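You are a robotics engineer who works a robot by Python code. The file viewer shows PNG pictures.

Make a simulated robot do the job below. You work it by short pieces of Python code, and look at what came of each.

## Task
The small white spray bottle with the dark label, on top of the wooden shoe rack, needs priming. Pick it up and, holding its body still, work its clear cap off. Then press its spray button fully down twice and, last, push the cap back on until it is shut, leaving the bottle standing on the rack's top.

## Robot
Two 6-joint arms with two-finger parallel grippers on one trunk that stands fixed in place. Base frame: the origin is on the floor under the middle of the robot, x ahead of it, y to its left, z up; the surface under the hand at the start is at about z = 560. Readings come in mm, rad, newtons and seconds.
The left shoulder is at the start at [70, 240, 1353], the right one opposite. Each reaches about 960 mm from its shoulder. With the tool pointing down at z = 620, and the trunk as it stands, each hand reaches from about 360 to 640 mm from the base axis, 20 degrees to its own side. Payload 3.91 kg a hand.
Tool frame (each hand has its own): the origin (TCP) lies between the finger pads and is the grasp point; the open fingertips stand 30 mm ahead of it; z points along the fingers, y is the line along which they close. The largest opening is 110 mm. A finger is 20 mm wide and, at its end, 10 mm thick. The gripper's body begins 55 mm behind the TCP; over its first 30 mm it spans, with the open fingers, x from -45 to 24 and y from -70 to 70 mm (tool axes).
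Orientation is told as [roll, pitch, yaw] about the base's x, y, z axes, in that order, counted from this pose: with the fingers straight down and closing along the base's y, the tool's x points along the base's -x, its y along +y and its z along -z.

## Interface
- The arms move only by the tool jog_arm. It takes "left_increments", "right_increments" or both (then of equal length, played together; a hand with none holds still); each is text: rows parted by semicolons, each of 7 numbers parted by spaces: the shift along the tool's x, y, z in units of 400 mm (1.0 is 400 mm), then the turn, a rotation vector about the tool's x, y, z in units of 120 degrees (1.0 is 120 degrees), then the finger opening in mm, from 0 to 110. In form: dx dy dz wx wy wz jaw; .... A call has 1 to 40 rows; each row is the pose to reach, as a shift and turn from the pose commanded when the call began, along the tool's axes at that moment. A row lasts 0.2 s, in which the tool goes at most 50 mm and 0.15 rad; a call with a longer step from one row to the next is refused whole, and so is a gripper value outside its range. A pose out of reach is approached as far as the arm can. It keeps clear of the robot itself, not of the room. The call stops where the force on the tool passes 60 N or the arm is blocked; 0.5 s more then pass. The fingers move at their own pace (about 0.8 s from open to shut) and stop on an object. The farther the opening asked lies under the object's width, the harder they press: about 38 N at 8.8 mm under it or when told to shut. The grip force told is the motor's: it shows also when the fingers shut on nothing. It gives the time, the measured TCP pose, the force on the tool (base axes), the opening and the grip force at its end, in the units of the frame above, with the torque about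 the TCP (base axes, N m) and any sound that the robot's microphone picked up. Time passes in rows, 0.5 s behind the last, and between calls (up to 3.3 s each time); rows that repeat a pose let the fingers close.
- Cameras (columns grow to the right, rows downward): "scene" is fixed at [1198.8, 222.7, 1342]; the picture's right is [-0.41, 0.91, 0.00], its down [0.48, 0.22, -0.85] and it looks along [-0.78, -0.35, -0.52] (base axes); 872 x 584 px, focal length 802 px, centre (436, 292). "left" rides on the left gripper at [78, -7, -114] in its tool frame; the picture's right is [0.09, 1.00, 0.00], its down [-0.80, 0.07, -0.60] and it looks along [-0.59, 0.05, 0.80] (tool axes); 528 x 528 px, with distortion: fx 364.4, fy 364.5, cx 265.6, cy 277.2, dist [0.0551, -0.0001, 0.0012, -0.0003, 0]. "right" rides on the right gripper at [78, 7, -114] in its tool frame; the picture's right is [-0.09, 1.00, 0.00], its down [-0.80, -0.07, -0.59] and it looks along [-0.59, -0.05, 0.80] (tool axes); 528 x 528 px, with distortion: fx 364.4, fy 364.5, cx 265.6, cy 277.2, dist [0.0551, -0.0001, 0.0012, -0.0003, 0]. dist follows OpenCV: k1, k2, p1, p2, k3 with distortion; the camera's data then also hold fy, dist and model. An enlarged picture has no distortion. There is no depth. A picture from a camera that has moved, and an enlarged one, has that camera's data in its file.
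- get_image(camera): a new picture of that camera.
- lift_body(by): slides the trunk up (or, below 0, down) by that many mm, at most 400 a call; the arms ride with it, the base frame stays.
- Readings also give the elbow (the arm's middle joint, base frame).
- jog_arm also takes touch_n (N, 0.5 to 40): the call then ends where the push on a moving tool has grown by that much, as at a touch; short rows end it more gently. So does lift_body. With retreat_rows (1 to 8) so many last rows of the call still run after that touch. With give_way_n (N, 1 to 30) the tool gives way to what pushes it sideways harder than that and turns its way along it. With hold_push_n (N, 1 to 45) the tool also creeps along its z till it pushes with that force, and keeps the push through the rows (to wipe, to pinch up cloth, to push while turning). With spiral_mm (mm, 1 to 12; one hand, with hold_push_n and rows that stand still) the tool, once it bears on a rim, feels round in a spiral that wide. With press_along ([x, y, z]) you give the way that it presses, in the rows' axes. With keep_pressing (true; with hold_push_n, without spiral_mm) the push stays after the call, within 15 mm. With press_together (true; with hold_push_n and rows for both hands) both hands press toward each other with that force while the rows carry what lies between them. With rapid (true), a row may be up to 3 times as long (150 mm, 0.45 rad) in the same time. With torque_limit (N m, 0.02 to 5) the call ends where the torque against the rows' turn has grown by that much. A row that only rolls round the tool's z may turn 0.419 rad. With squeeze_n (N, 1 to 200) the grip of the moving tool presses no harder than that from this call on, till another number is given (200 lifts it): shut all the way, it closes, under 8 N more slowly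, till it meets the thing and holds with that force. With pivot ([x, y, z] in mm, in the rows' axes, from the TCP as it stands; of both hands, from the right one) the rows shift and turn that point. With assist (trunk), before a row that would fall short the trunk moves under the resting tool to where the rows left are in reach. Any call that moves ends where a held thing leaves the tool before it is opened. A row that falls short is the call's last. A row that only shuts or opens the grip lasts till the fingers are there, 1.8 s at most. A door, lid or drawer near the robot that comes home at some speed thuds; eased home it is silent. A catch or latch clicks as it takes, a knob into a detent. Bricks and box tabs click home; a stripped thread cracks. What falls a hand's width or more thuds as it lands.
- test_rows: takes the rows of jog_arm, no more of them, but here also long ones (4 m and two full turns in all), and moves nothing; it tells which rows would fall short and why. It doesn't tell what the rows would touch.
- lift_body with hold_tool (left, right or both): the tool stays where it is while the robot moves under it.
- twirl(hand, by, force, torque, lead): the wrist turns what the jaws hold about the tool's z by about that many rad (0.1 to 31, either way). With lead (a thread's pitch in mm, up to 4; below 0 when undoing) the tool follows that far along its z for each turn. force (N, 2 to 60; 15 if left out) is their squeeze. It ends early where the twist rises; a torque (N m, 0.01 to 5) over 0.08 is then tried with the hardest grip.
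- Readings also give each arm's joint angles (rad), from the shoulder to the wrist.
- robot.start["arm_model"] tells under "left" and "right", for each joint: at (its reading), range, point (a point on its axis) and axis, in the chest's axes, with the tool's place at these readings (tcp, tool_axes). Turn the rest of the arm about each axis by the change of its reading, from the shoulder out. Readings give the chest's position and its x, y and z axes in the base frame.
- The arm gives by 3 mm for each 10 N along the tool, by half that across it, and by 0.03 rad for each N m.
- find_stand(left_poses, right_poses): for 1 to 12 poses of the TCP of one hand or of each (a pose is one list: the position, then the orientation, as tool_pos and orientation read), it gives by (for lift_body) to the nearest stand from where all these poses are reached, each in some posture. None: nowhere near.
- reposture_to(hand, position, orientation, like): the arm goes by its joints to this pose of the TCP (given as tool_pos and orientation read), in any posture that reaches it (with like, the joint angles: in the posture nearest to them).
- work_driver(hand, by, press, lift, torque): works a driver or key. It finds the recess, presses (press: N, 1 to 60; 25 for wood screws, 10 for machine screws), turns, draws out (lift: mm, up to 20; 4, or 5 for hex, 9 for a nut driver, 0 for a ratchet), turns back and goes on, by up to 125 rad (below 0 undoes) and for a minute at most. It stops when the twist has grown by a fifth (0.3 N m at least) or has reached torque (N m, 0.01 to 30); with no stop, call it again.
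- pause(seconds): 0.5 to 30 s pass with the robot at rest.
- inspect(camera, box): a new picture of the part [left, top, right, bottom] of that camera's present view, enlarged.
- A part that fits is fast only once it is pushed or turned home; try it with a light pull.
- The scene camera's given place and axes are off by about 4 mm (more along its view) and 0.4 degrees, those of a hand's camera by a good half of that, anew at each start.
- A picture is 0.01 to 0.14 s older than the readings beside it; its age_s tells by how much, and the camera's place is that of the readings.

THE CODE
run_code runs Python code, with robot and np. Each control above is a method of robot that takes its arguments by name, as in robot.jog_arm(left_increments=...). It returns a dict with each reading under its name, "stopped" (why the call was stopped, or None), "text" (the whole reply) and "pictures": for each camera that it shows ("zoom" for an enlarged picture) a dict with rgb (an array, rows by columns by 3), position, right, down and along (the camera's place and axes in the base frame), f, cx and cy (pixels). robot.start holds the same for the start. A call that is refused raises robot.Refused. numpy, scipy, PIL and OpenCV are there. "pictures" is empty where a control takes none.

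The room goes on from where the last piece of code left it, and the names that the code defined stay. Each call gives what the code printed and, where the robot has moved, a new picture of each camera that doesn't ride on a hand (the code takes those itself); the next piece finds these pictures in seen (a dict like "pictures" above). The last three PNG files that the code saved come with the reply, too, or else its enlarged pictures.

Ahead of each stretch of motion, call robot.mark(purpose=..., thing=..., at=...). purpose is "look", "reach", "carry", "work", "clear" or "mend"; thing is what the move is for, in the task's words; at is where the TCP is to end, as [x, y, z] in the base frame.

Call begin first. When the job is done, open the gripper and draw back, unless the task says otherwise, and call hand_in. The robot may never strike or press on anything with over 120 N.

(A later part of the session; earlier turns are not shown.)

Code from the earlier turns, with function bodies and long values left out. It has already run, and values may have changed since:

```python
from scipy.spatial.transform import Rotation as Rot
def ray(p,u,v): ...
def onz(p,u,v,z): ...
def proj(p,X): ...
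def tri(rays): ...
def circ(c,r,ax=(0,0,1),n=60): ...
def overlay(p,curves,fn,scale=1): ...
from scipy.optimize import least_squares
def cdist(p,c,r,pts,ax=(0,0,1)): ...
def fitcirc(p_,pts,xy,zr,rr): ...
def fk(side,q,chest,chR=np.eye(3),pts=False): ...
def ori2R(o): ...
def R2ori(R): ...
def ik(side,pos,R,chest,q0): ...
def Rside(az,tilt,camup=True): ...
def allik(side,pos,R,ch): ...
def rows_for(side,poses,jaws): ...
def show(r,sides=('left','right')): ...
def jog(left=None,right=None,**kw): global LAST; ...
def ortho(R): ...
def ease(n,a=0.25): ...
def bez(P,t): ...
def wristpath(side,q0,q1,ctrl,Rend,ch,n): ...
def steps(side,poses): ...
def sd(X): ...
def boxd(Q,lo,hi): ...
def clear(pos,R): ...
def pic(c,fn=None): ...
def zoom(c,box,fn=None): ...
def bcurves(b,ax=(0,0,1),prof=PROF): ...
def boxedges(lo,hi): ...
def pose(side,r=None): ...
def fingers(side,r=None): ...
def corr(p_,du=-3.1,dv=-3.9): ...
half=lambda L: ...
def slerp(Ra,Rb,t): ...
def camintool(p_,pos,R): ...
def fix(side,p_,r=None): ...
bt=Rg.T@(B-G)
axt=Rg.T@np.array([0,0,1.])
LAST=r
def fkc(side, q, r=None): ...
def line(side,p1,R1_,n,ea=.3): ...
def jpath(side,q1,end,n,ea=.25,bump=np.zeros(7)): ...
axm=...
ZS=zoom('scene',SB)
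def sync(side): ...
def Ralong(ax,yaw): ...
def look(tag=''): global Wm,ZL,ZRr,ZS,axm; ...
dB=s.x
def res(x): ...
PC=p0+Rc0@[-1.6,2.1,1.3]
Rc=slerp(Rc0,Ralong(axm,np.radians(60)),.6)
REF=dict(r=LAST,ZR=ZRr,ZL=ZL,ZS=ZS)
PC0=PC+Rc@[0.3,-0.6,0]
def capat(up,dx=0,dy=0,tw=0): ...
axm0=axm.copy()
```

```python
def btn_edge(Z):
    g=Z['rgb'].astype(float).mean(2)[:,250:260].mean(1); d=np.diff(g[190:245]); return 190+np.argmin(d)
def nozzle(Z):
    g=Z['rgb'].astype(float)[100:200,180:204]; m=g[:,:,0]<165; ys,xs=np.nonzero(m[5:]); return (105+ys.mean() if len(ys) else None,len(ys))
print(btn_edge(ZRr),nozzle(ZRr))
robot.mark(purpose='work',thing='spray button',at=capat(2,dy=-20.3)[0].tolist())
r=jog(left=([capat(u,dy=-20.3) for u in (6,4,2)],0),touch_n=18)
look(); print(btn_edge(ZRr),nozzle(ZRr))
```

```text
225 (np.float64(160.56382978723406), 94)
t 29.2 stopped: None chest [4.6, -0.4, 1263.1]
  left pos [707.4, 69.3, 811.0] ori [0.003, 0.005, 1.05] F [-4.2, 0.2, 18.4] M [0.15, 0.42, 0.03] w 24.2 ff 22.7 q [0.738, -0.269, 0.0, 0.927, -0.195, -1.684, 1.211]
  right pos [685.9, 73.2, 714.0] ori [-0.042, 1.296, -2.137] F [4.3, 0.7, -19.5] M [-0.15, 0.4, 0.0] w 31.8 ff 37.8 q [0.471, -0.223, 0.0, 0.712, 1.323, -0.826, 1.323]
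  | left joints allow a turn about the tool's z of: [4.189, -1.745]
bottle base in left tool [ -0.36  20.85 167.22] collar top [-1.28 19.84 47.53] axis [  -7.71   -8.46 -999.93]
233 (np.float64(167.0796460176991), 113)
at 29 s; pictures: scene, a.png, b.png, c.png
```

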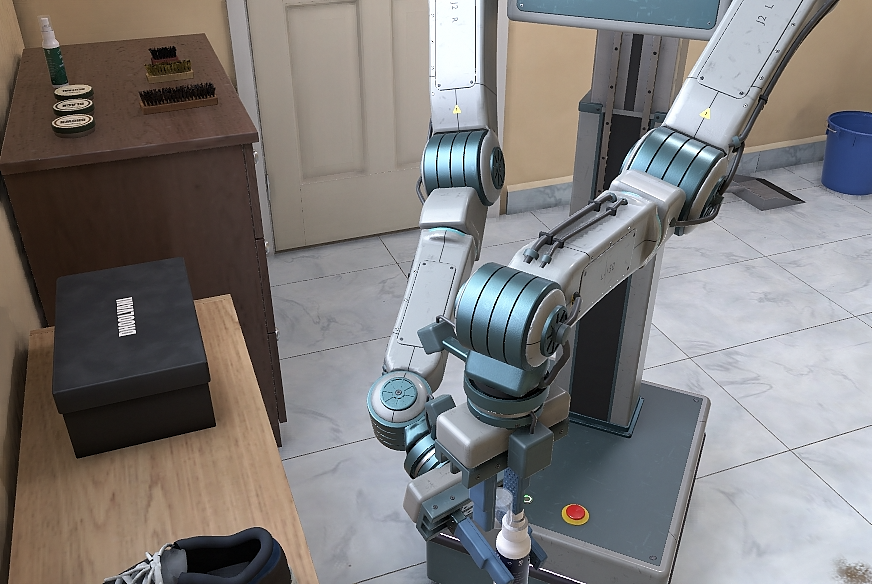

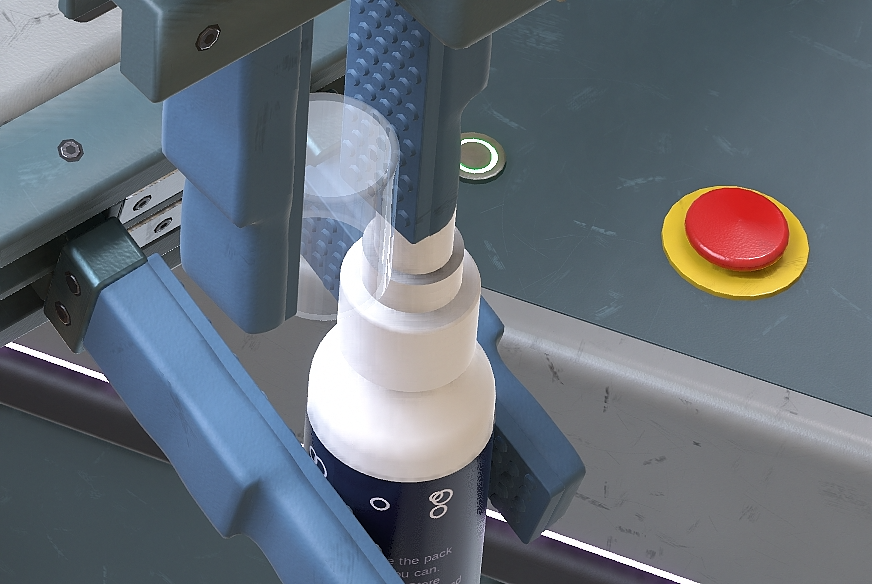

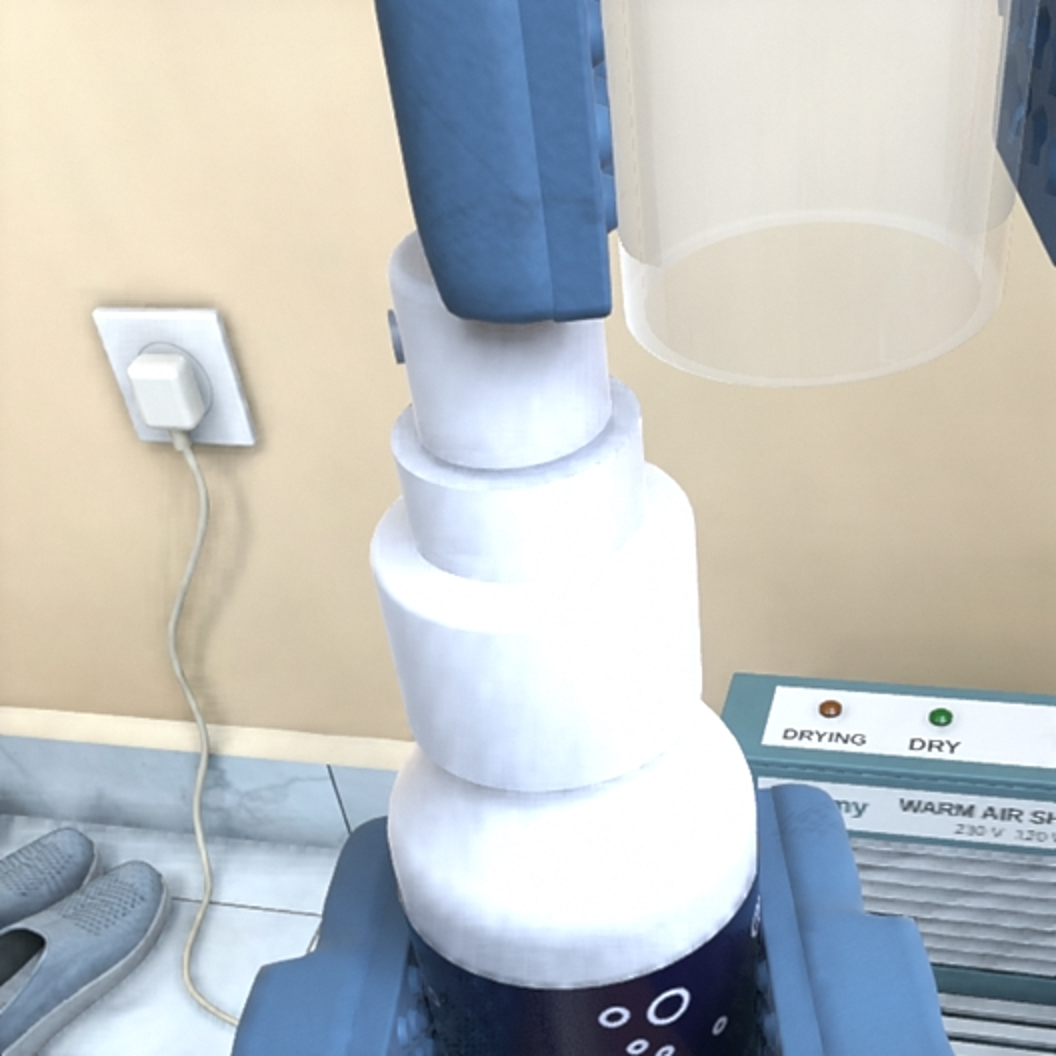

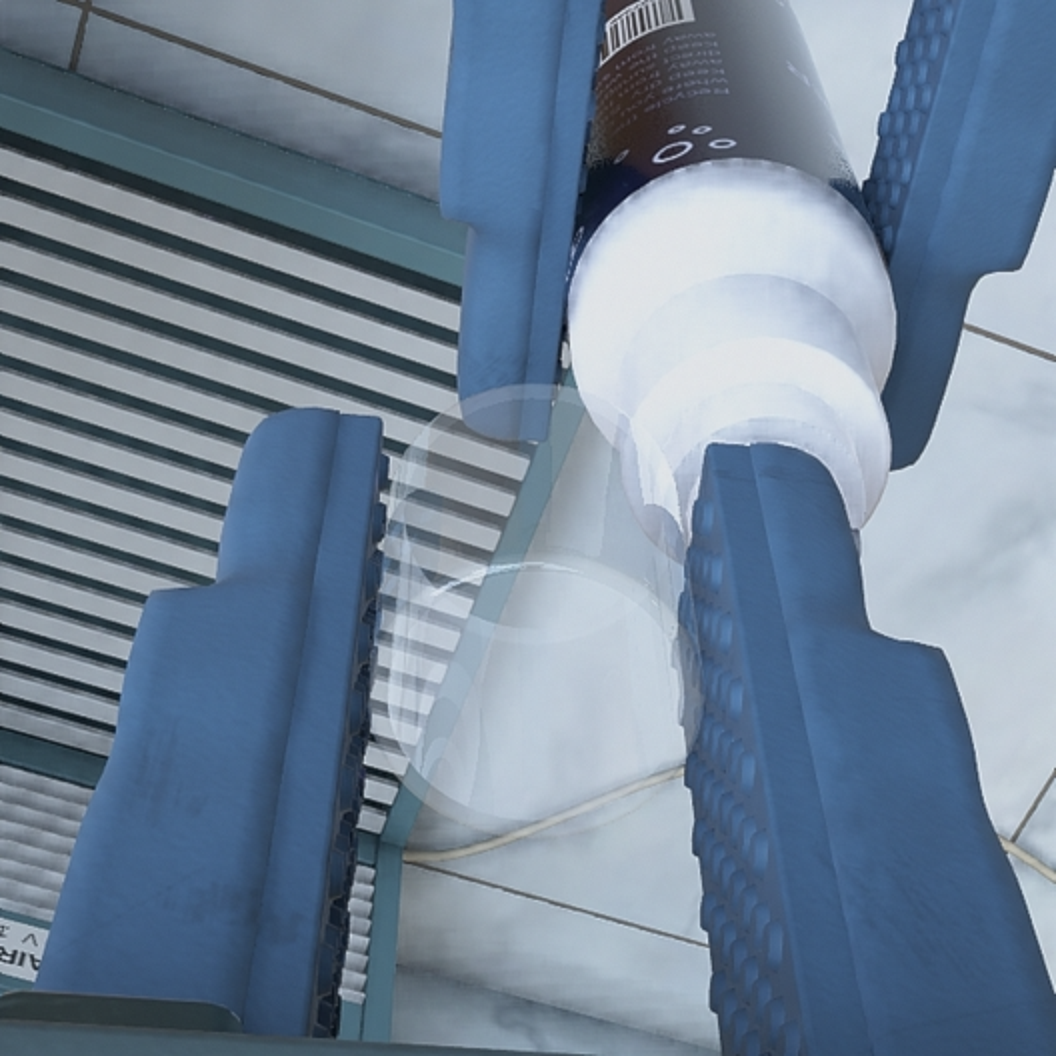

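```python
def height_at(v,rr,u=500):
    Z=fix('right',ZRr); pr,Rr=pose('right'); b=pr+Rr@bt+dB; ax=Rr@axt
    hs=np.arange(115,140,.05); e=[cdist(Z,b+hh*ax,rr,half([(u,v)]),ax)[0] if proj(Z,b+hh*ax)[0,1]<v/2 else 99 for hh in hs]
    return hs[np.argmin(e)]
print('button bottom up',height_at(396,6.75),'11N',height_at(452,6.75),'now',height_at(468,6.75),'neck top',height_at(490,8.68))
robot.mark(purpose='work',thing='spray button',at=capat(25,dy=-20.3)[0].tolist())
if height_at(468,6.75)-height_at(490,8.68)<0.7:
    r=jog(left=([capat(u,dy=-20.3) for u in (7,14,21,25)],0))
    look()
```

```text
button bottom up 131.89999999999904 11N 128.14999999999924 now 126.99999999999932 neck top 126.54999999999934
t 30.5 stopped: None chest [4.6, -0.5, 1263.1]
  left pos [706.9, 70.5, 825.5] ori [-0.004, 0.006, 1.05] F [-1.2, -0.4, -0.9] M [0.0, -0.01, 0.01] w 24.2 ff 22.0 q [0.733, -0.272, 0.0, 0.976, -0.199, -1.719, 1.204]
  right pos [686.2, 73.0, 718.8] ori [-0.005, 1.312, -2.098] F [0.4, 0.0, -1.7] M [-0.03, 0.01, 0.0] w 31.8 ff 37.3 q [0.464, -0.225, 0.0, 0.731, 1.33, -0.831, 1.316]
  | left joints allow a turn about the tool's z of: [4.189, -1.745]
bottle base in left tool [ -0.87  19.98 176.67] collar top [ 0.21 19.35 56.97] axis [   9.01   -5.27 -999.95]
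at 30 s; pictures: scene, a.png, b.png, c.png
```

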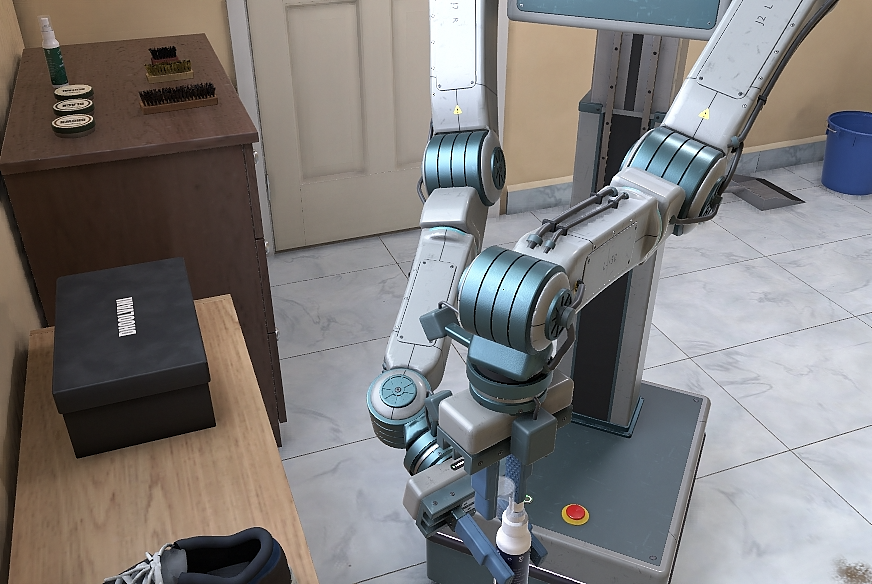

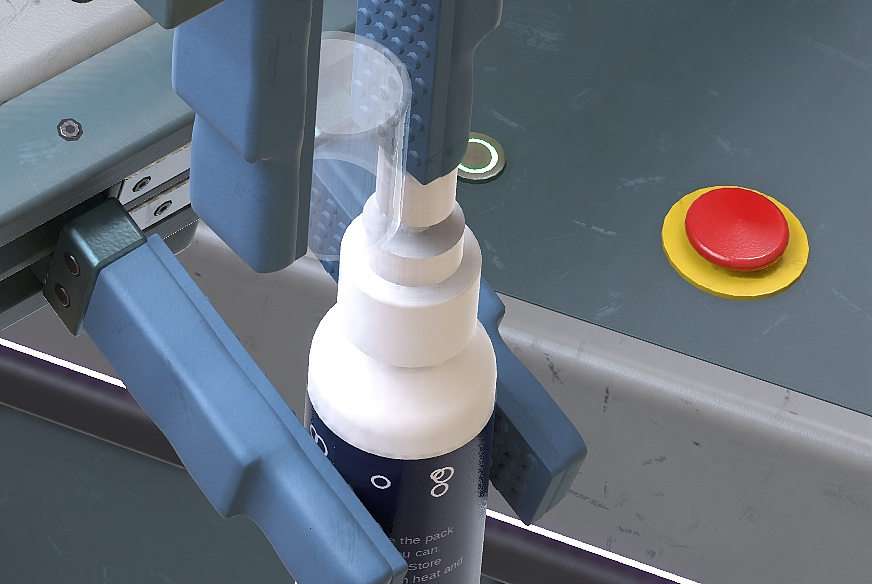

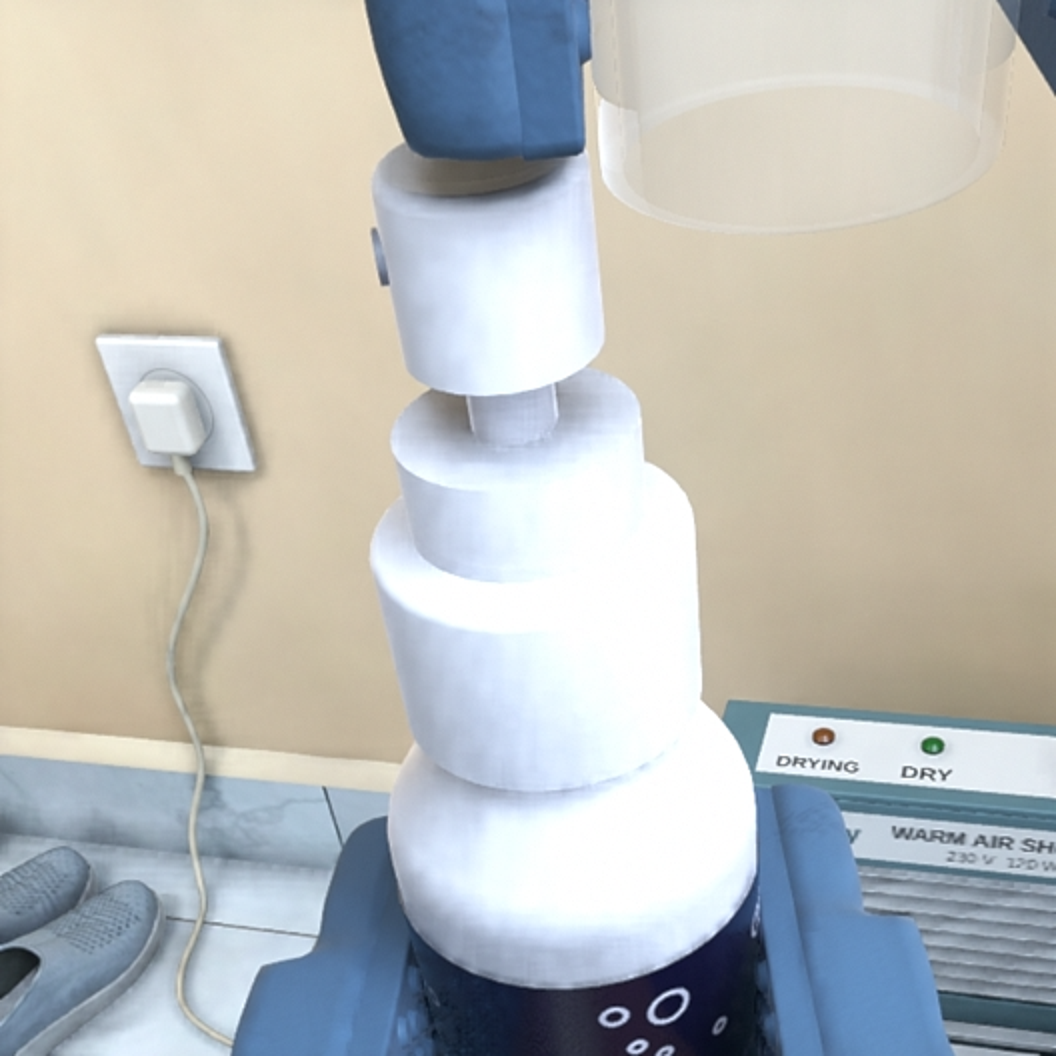

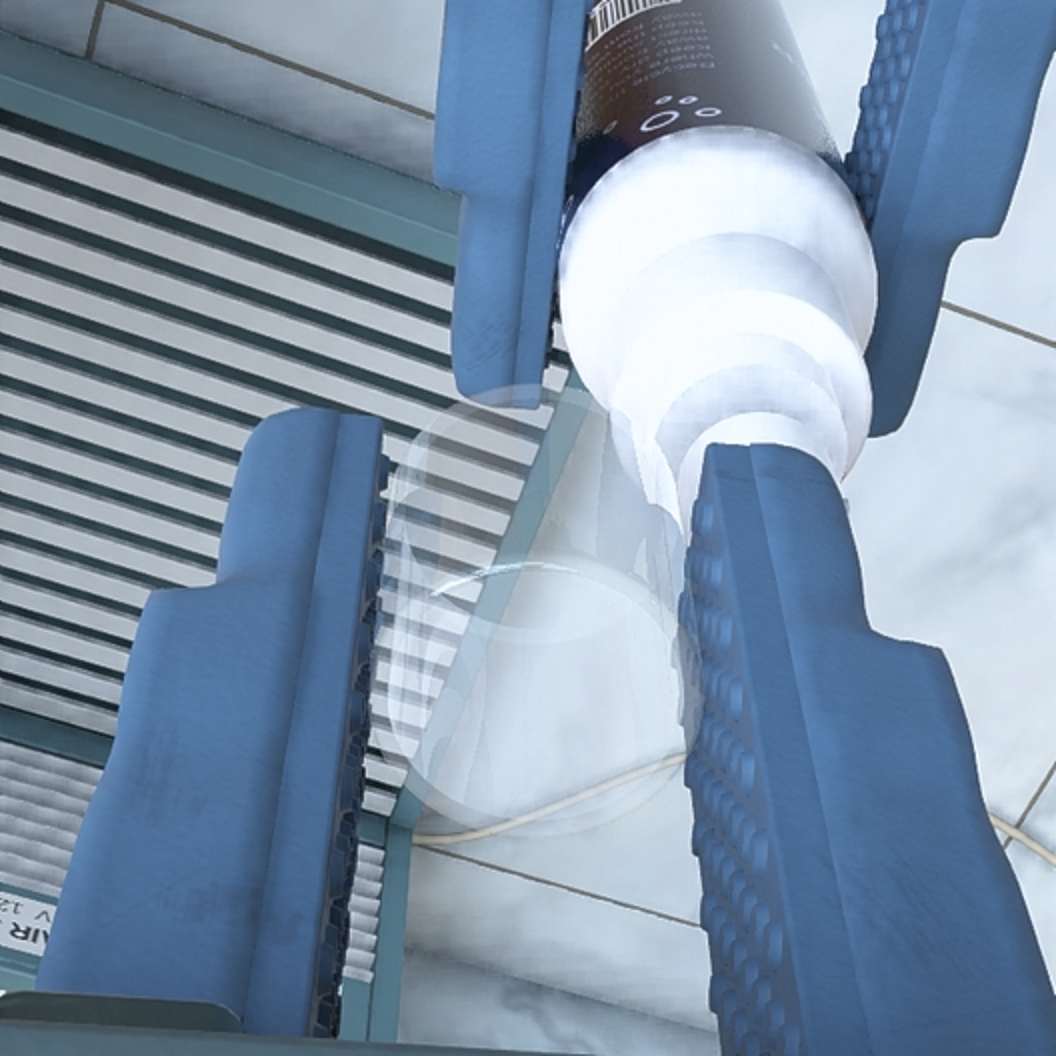

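```python
robot.mark(purpose='work',thing='spray button',at=capat(-.5,dy=-20.6)[0].tolist())
r=jog(left=([capat(u,dy=y_) for u,y_ in ((21,-21),(16.5,-20.9),(12,-20.7),(7.5,-20.5),(3,-20.3),(-.5,-20.2))],0),touch_n=32)
look(); print(btn_edge(ZRr),nozzle(ZRr))
```

```text
t 32.1 stopped: None chest [4.6, -0.4, 1263.1]
  left pos [708.1, 69.7, 811.2] ori [0.005, 0.003, 1.048] F [-1.9, 1.6, 21.2] M [0.24, 0.42, -0.02] w 24.2 ff 22.8 q [0.738, -0.269, 0.0, 0.923, -0.199, -1.681, 1.211]
  right pos [684.9, 72.2, 713.0] ori [-0.046, 1.301, -2.141] F [2.8, -1.0, -22.6] M [-0.06, 0.32, 0.03] w 31.8 ff 37.8 q [0.469, -0.223, 0.0, 0.709, 1.332, -0.827, 1.316]
  | left joints allow a turn about the tool's z of: [4.189, -1.745]
bottle base in left tool [  1.72  21.34 168.44] collar top [ 1.16 20.47 48.74] axis [  -4.69   -7.28 -999.96]
233 (np.float64(170.0506329113924), 79)
at 32 s; pictures: scene, a.png, b.png, c.png
```

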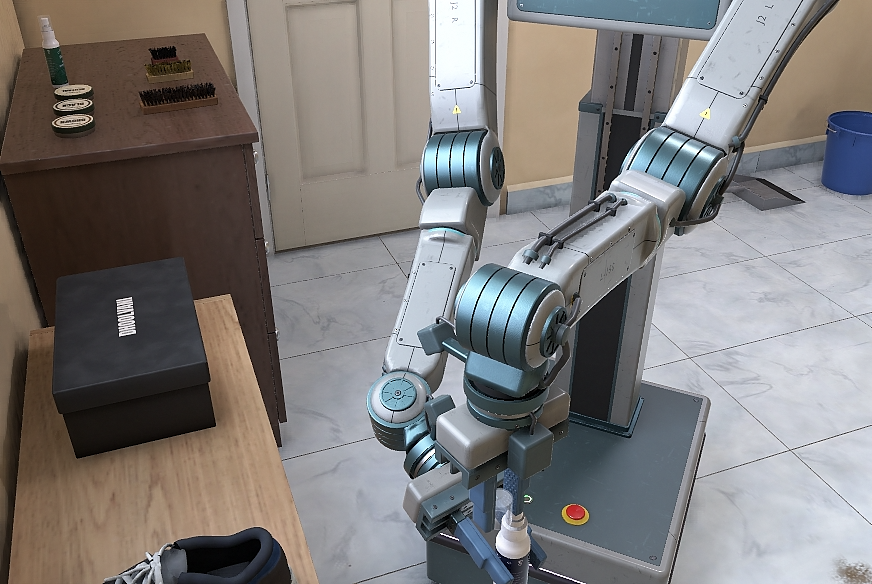

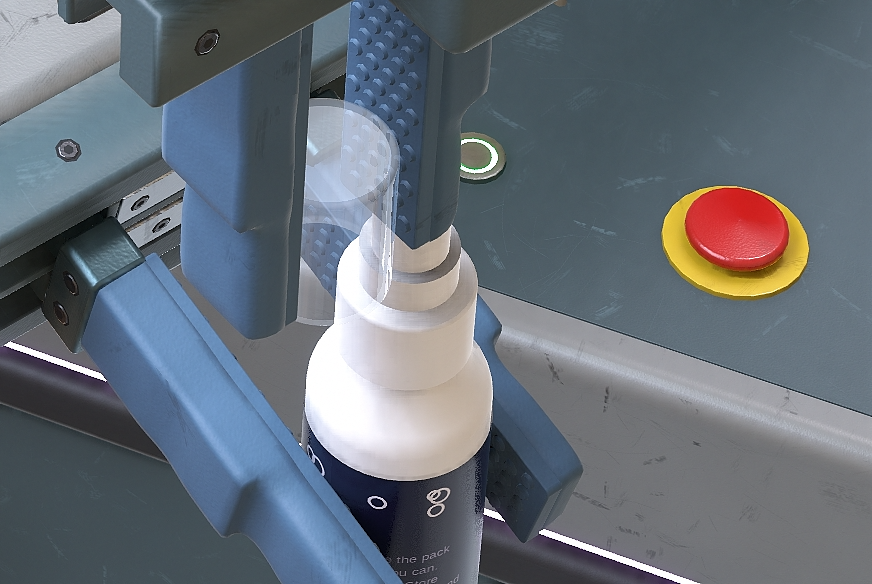

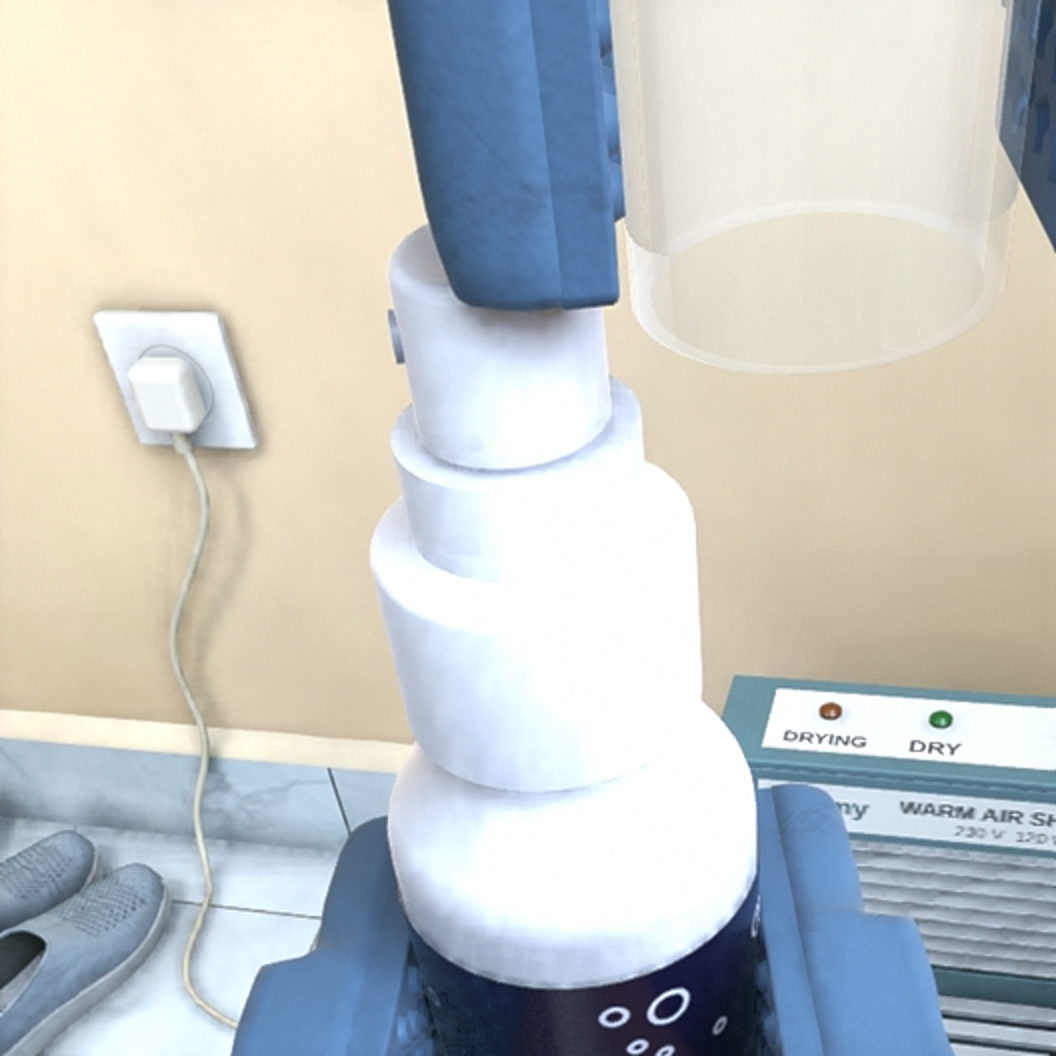

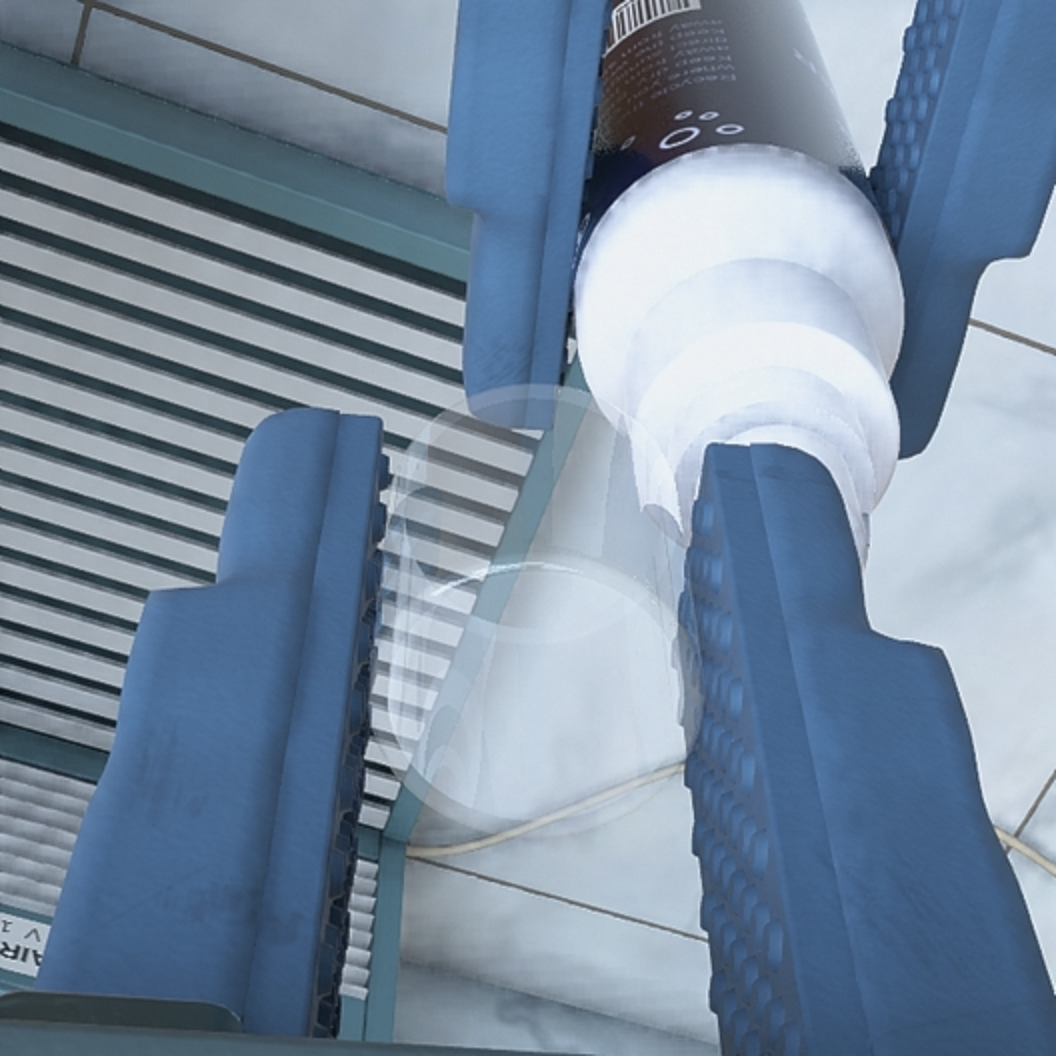

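```python
robot.mark(purpose='carry',thing='clear cap',at=capat(11)[0].tolist())
seq=((7,-20.6),(16,-20.8),(25,-20.8),(32,-19.5),(36,-14),(37,-7),(35,-2),(31,-.6),(26,-.6),(21,-.6),(15.5,-.6),(11,-.6))
r=jog(left=([capat(u,dy=y_) for u,y_ in seq],0))
look()
```

```text
t 34.9 stopped: None chest [4.5, -0.4, 1263.1]
  left pos [689.8, 79.3, 812.4] ori [-0.004, 0.005, 1.051] F [0.6, 0.7, 0.4] M [-0.02, 0.0, 0.03] w 24.2 ff 22.6 q [0.668, -0.265, 0.0, 1.054, -0.206, -1.731, 1.183]
  right pos [685.3, 72.5, 718.1] ori [-0.007, 1.31, -2.099] F [0.1, 0.0, -1.1] M [0.02, -0.01, -0.01] w 31.8 ff 37.6 q [0.464, -0.225, 0.0, 0.73, 1.33, -0.831, 1.316]
  | left joints allow a turn about the tool's z of: [4.189, -1.745]
bottle base in left tool [ -0.48   1.3  164.36] collar top [ 0.24  0.6  44.66] axis [   6.01   -5.8  -999.97]
at 35 s; pictures: scene, a.png, b.png, c.png
```

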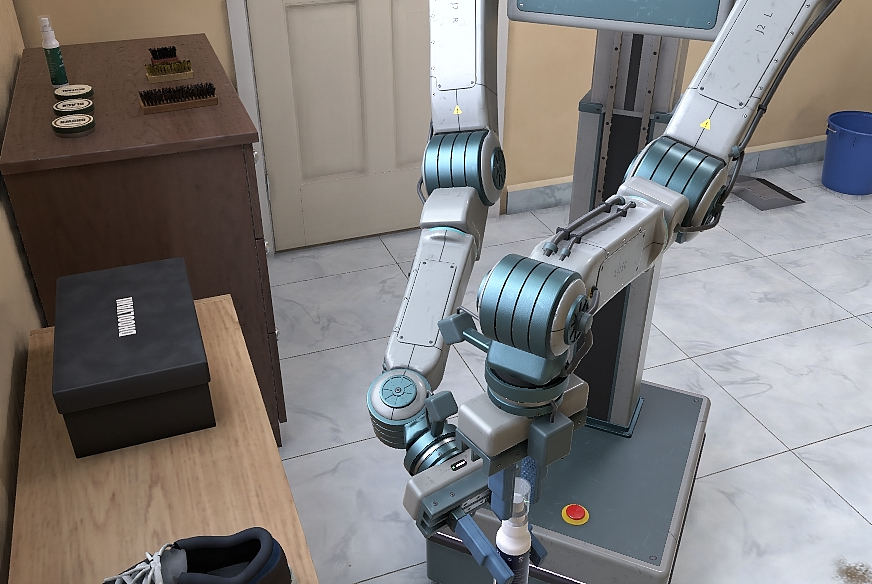

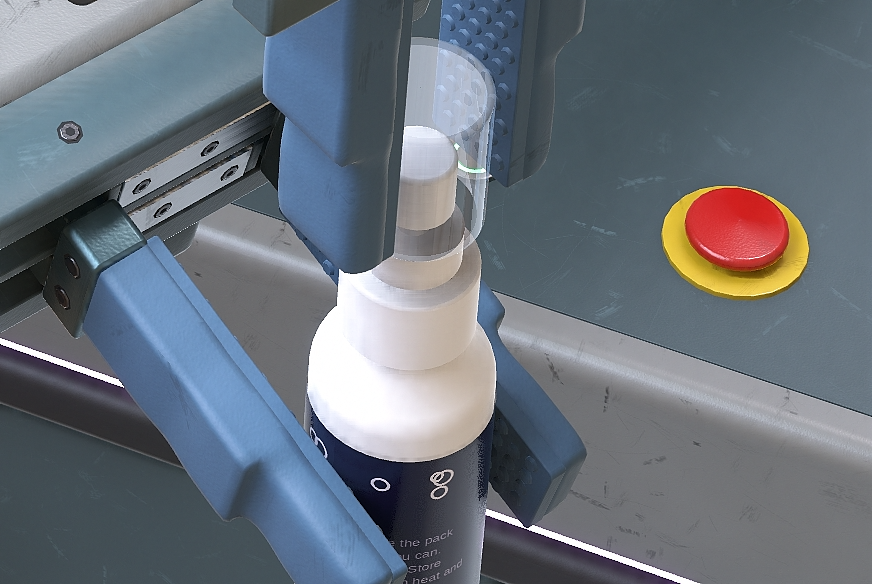

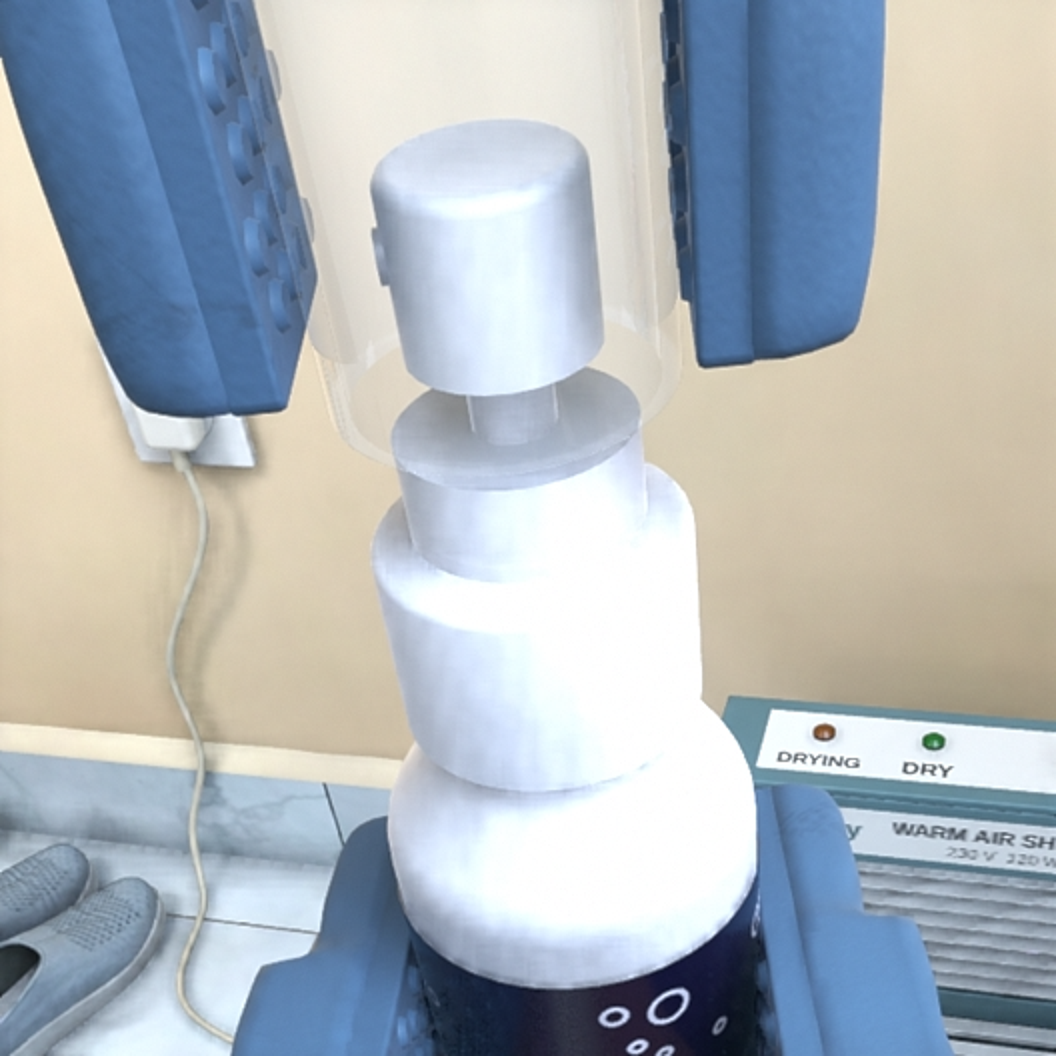

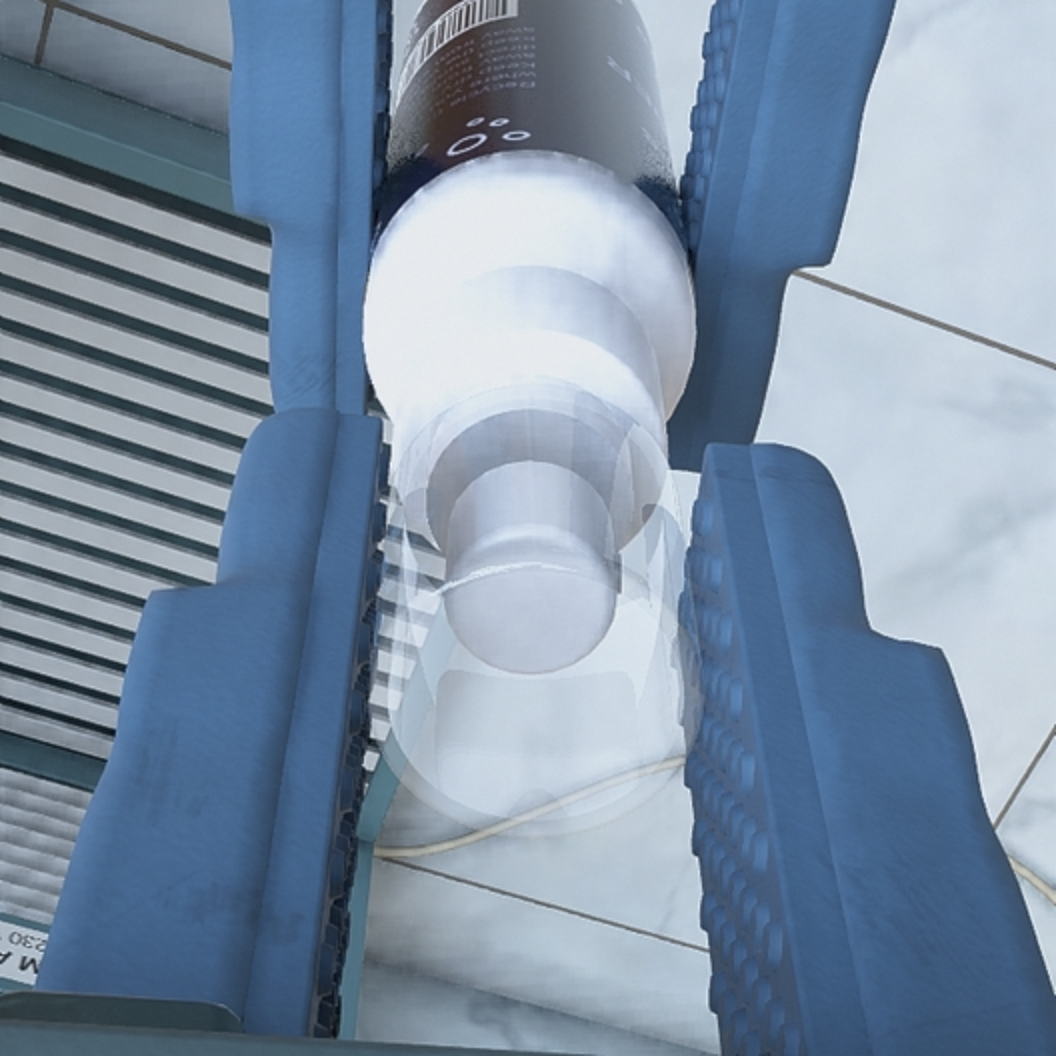

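```python
r0_=REF['r']; pl0,Rl0=pose('left',r0_); pr0,Rr0=pose('right',r0_)
ZRf=fix('right',REF['ZR'],r0_); ZLf=fix('left',REF['ZL'],r0_); b0=pr0+Rr0@bt; a0=Rr0@axt
def rel(meas):
    F=[(ZRf,pl0+Rl0@[10,13,30],1,(327,545)),(ZRf,pl0+Rl0@[10,-13,30],1,(707,509)),
       (ZLf,b0+142*a0-6.8*Rl0[:,0],-1,(536,738)),(ZLf,b0+126.4*a0+8.7*Rl0[:,0],-1,(535,459)),(ZLf,b0+78*a0+Rl0@[15,-7,0],-1,(466,172))]
    def res(x):
        out=[]
        for (Z,X,sg,uv0),uv in zip(F,meas):
            out+=list(2*(proj(Z,X+sg*Rl0@x)[0]-proj(Z,X)[0])-(np.array(uv)-uv0))
        return out
    s=least_squares(res,np.zeros(3)); return s.x,s.fun
print(rel([(287,408),(697,365),(530,673),(530,410),(465,144)]))
```

```text
(array([ 0.57,  0.3 , -9.88]), array([-2.81, -0.25,  1.73,  1.33,  1.8 , -0.42, -0.09, -0.59, -0.25,
       -0.22]))
at 35 s; pictures: none, as the robot has not moved
```

```python
robot.mark(purpose='work',thing='clear cap',at=capat(0)[0].tolist())
r=jog(left=([capat(u,dx=-.55,dy=-.85) for u in (8.5,5.5,2.5,0,-2.5,-5,-7.5,-10)],0),touch_n=25)
look()
```

```text
t 37.0 stopped: None chest [4.6, -0.5, 1263.1]
  left pos [689.9, 79.6, 796.4] ori [0.002, 0.008, 1.049] F [-5.7, 1.6, 17.2] M [0.04, 0.31, -0.01] w 24.2 ff 22.3 q [0.672, -0.26, 0.0, 1.007, -0.199, -1.695, 1.19]
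  right pos [685.8, 72.8, 713.7] ori [-0.034, 1.301, -2.127] F [5.9, -0.5, -18.4] M [-0.03, 0.27, -0.04] w 31.8 ff 38.2 q [0.471, -0.223, 0.0, 0.71, 1.332, -0.826, 1.314]
  | left joints allow a turn about the tool's z of: [4.189, -1.745]
  | heard: snap
bottle base in left tool [ -0.46   0.48 152.83] collar top [-0.44 -0.36 33.13] axis [   0.17   -7.07 -999.97]
at 37 s; pictures: scene, a.png, b.png, c.png
```

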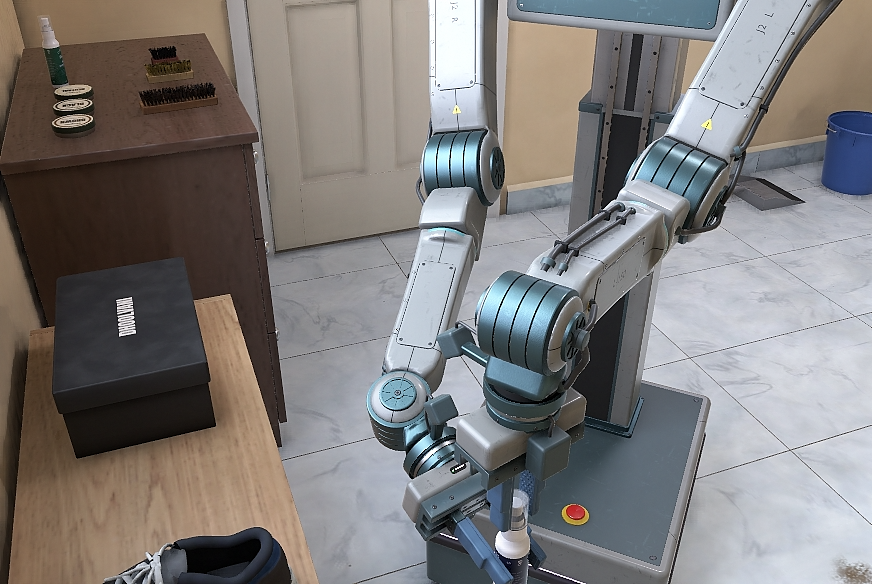

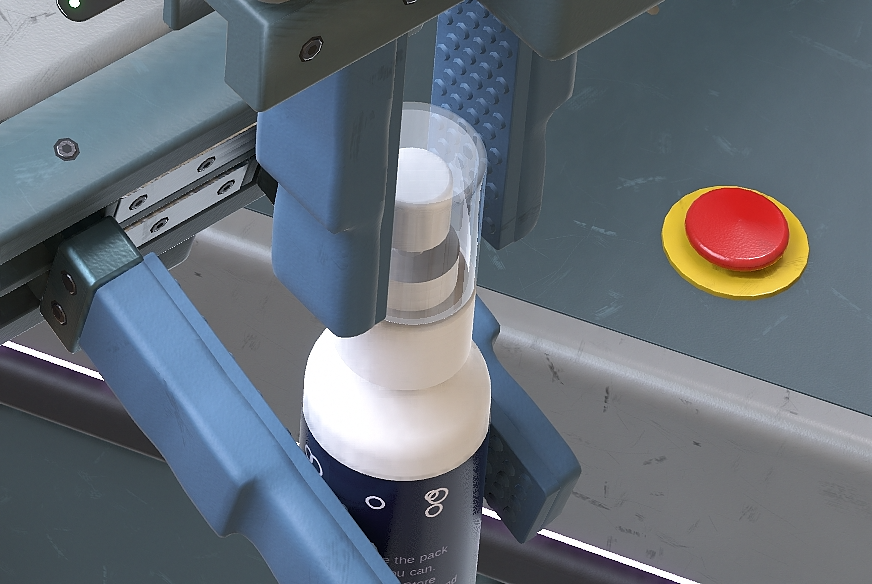

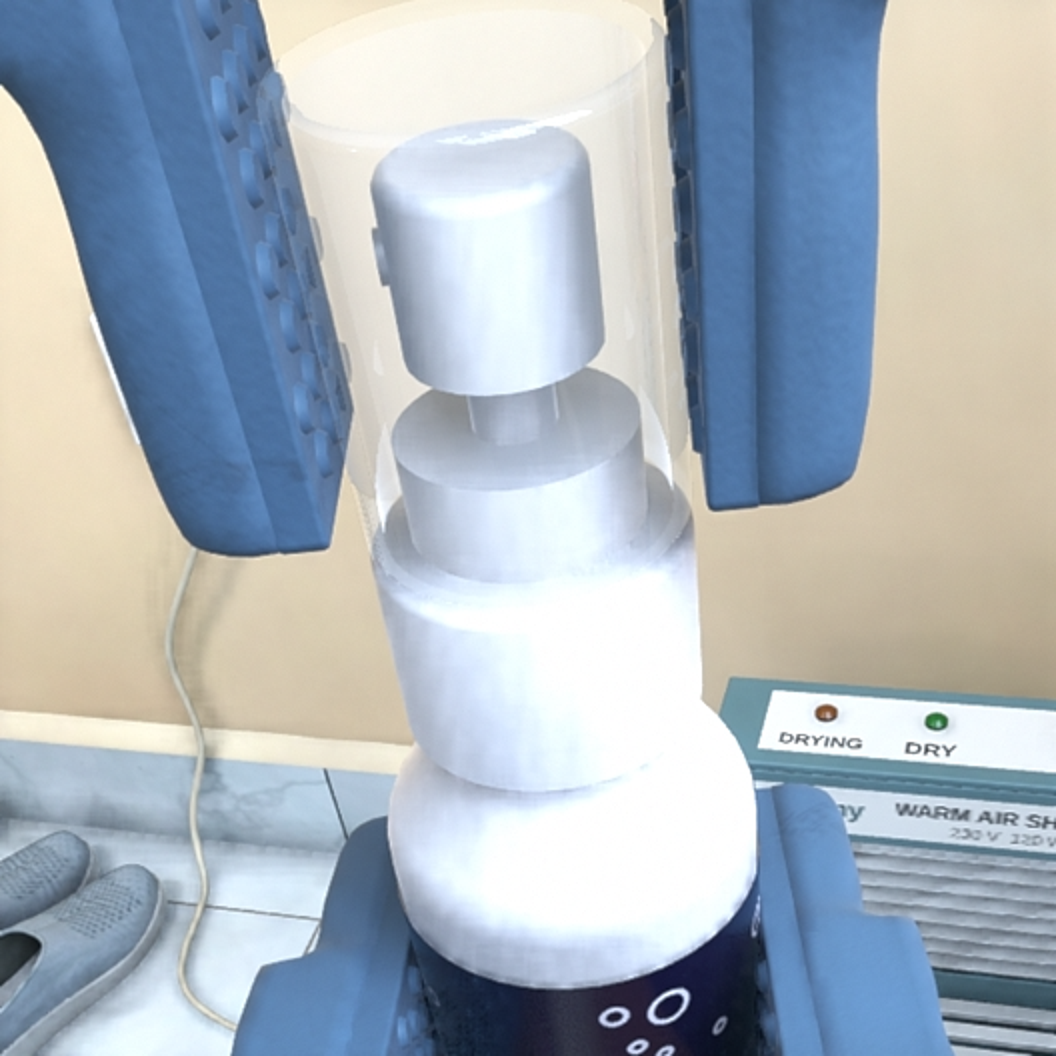

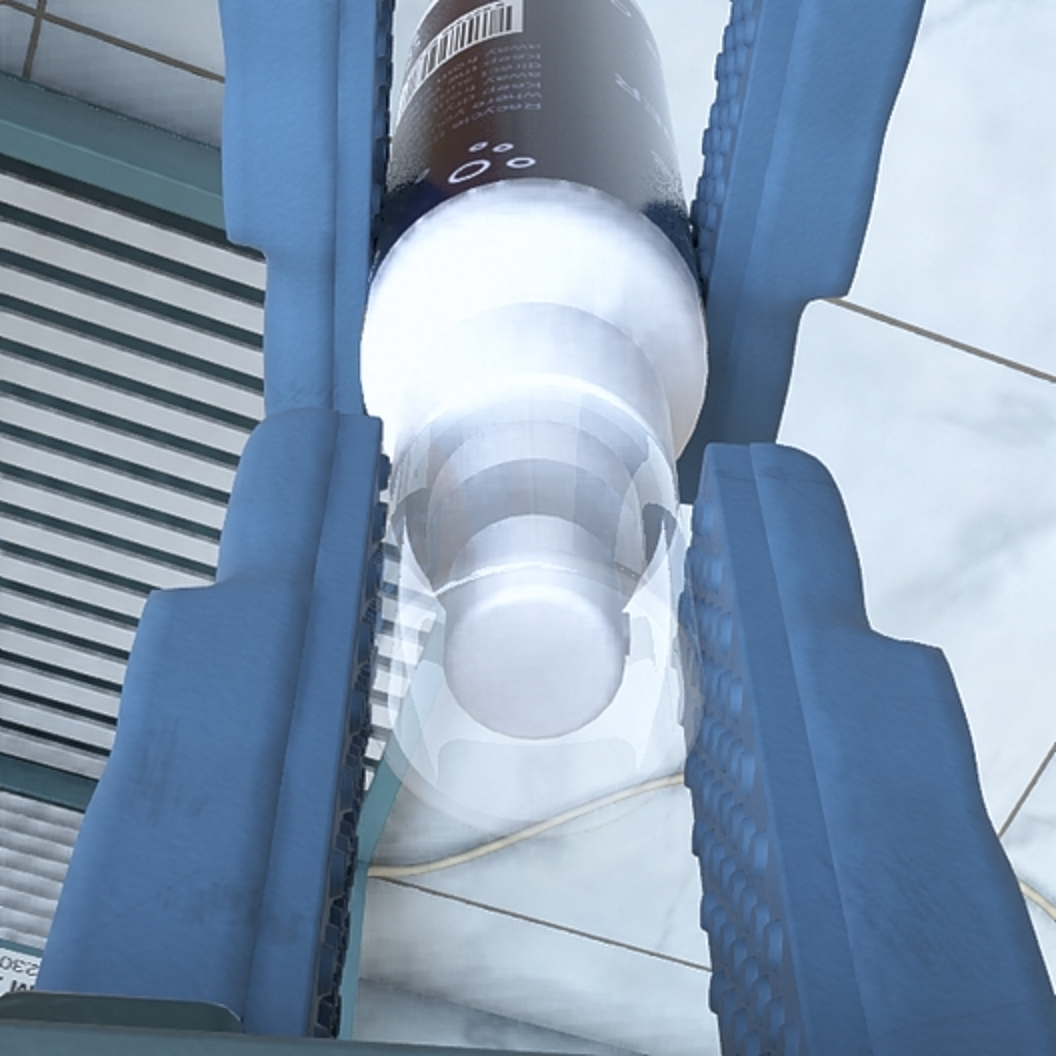

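```python
robot.mark(purpose='work',thing='clear cap',at=capat(2.8)[0].tolist())
r=jog(left=([capat(u,dx=-.4,dy=-.85) for u in (-6,-2,1,2.8)],0))
look()
```

```text
t 38.0 stopped: None chest [4.5, -0.4, 1263.1]
  left pos [689.4, 80.4, 804.9] ori [-0.005, 0.001, 1.051] F [1.9, 0.5, -1.4] M [0.02, -0.07, 0.01] w 24.2 ff 21.4 q [0.663, -0.264, 0.0, 1.038, -0.206, -1.709, 1.185]
  right pos [685.1, 73.3, 719.1] ori [0.01, 1.312, -2.084] F [-2.0, 0.5, -0.3] M [-0.06, -0.13, -0.01] w 31.8 ff 37.9 q [0.463, -0.225, 0.0, 0.735, 1.328, -0.831, 1.314]
  | left joints allow a turn about the tool's z of: [4.189, -1.745]
bottle base in left tool [  0.2    0.78 155.85] collar top [ 0.68  0.49 36.15] axis [   4.01   -2.43 -999.99]
at 38 s; pictures: scene, a.png, b.png, c.png
```

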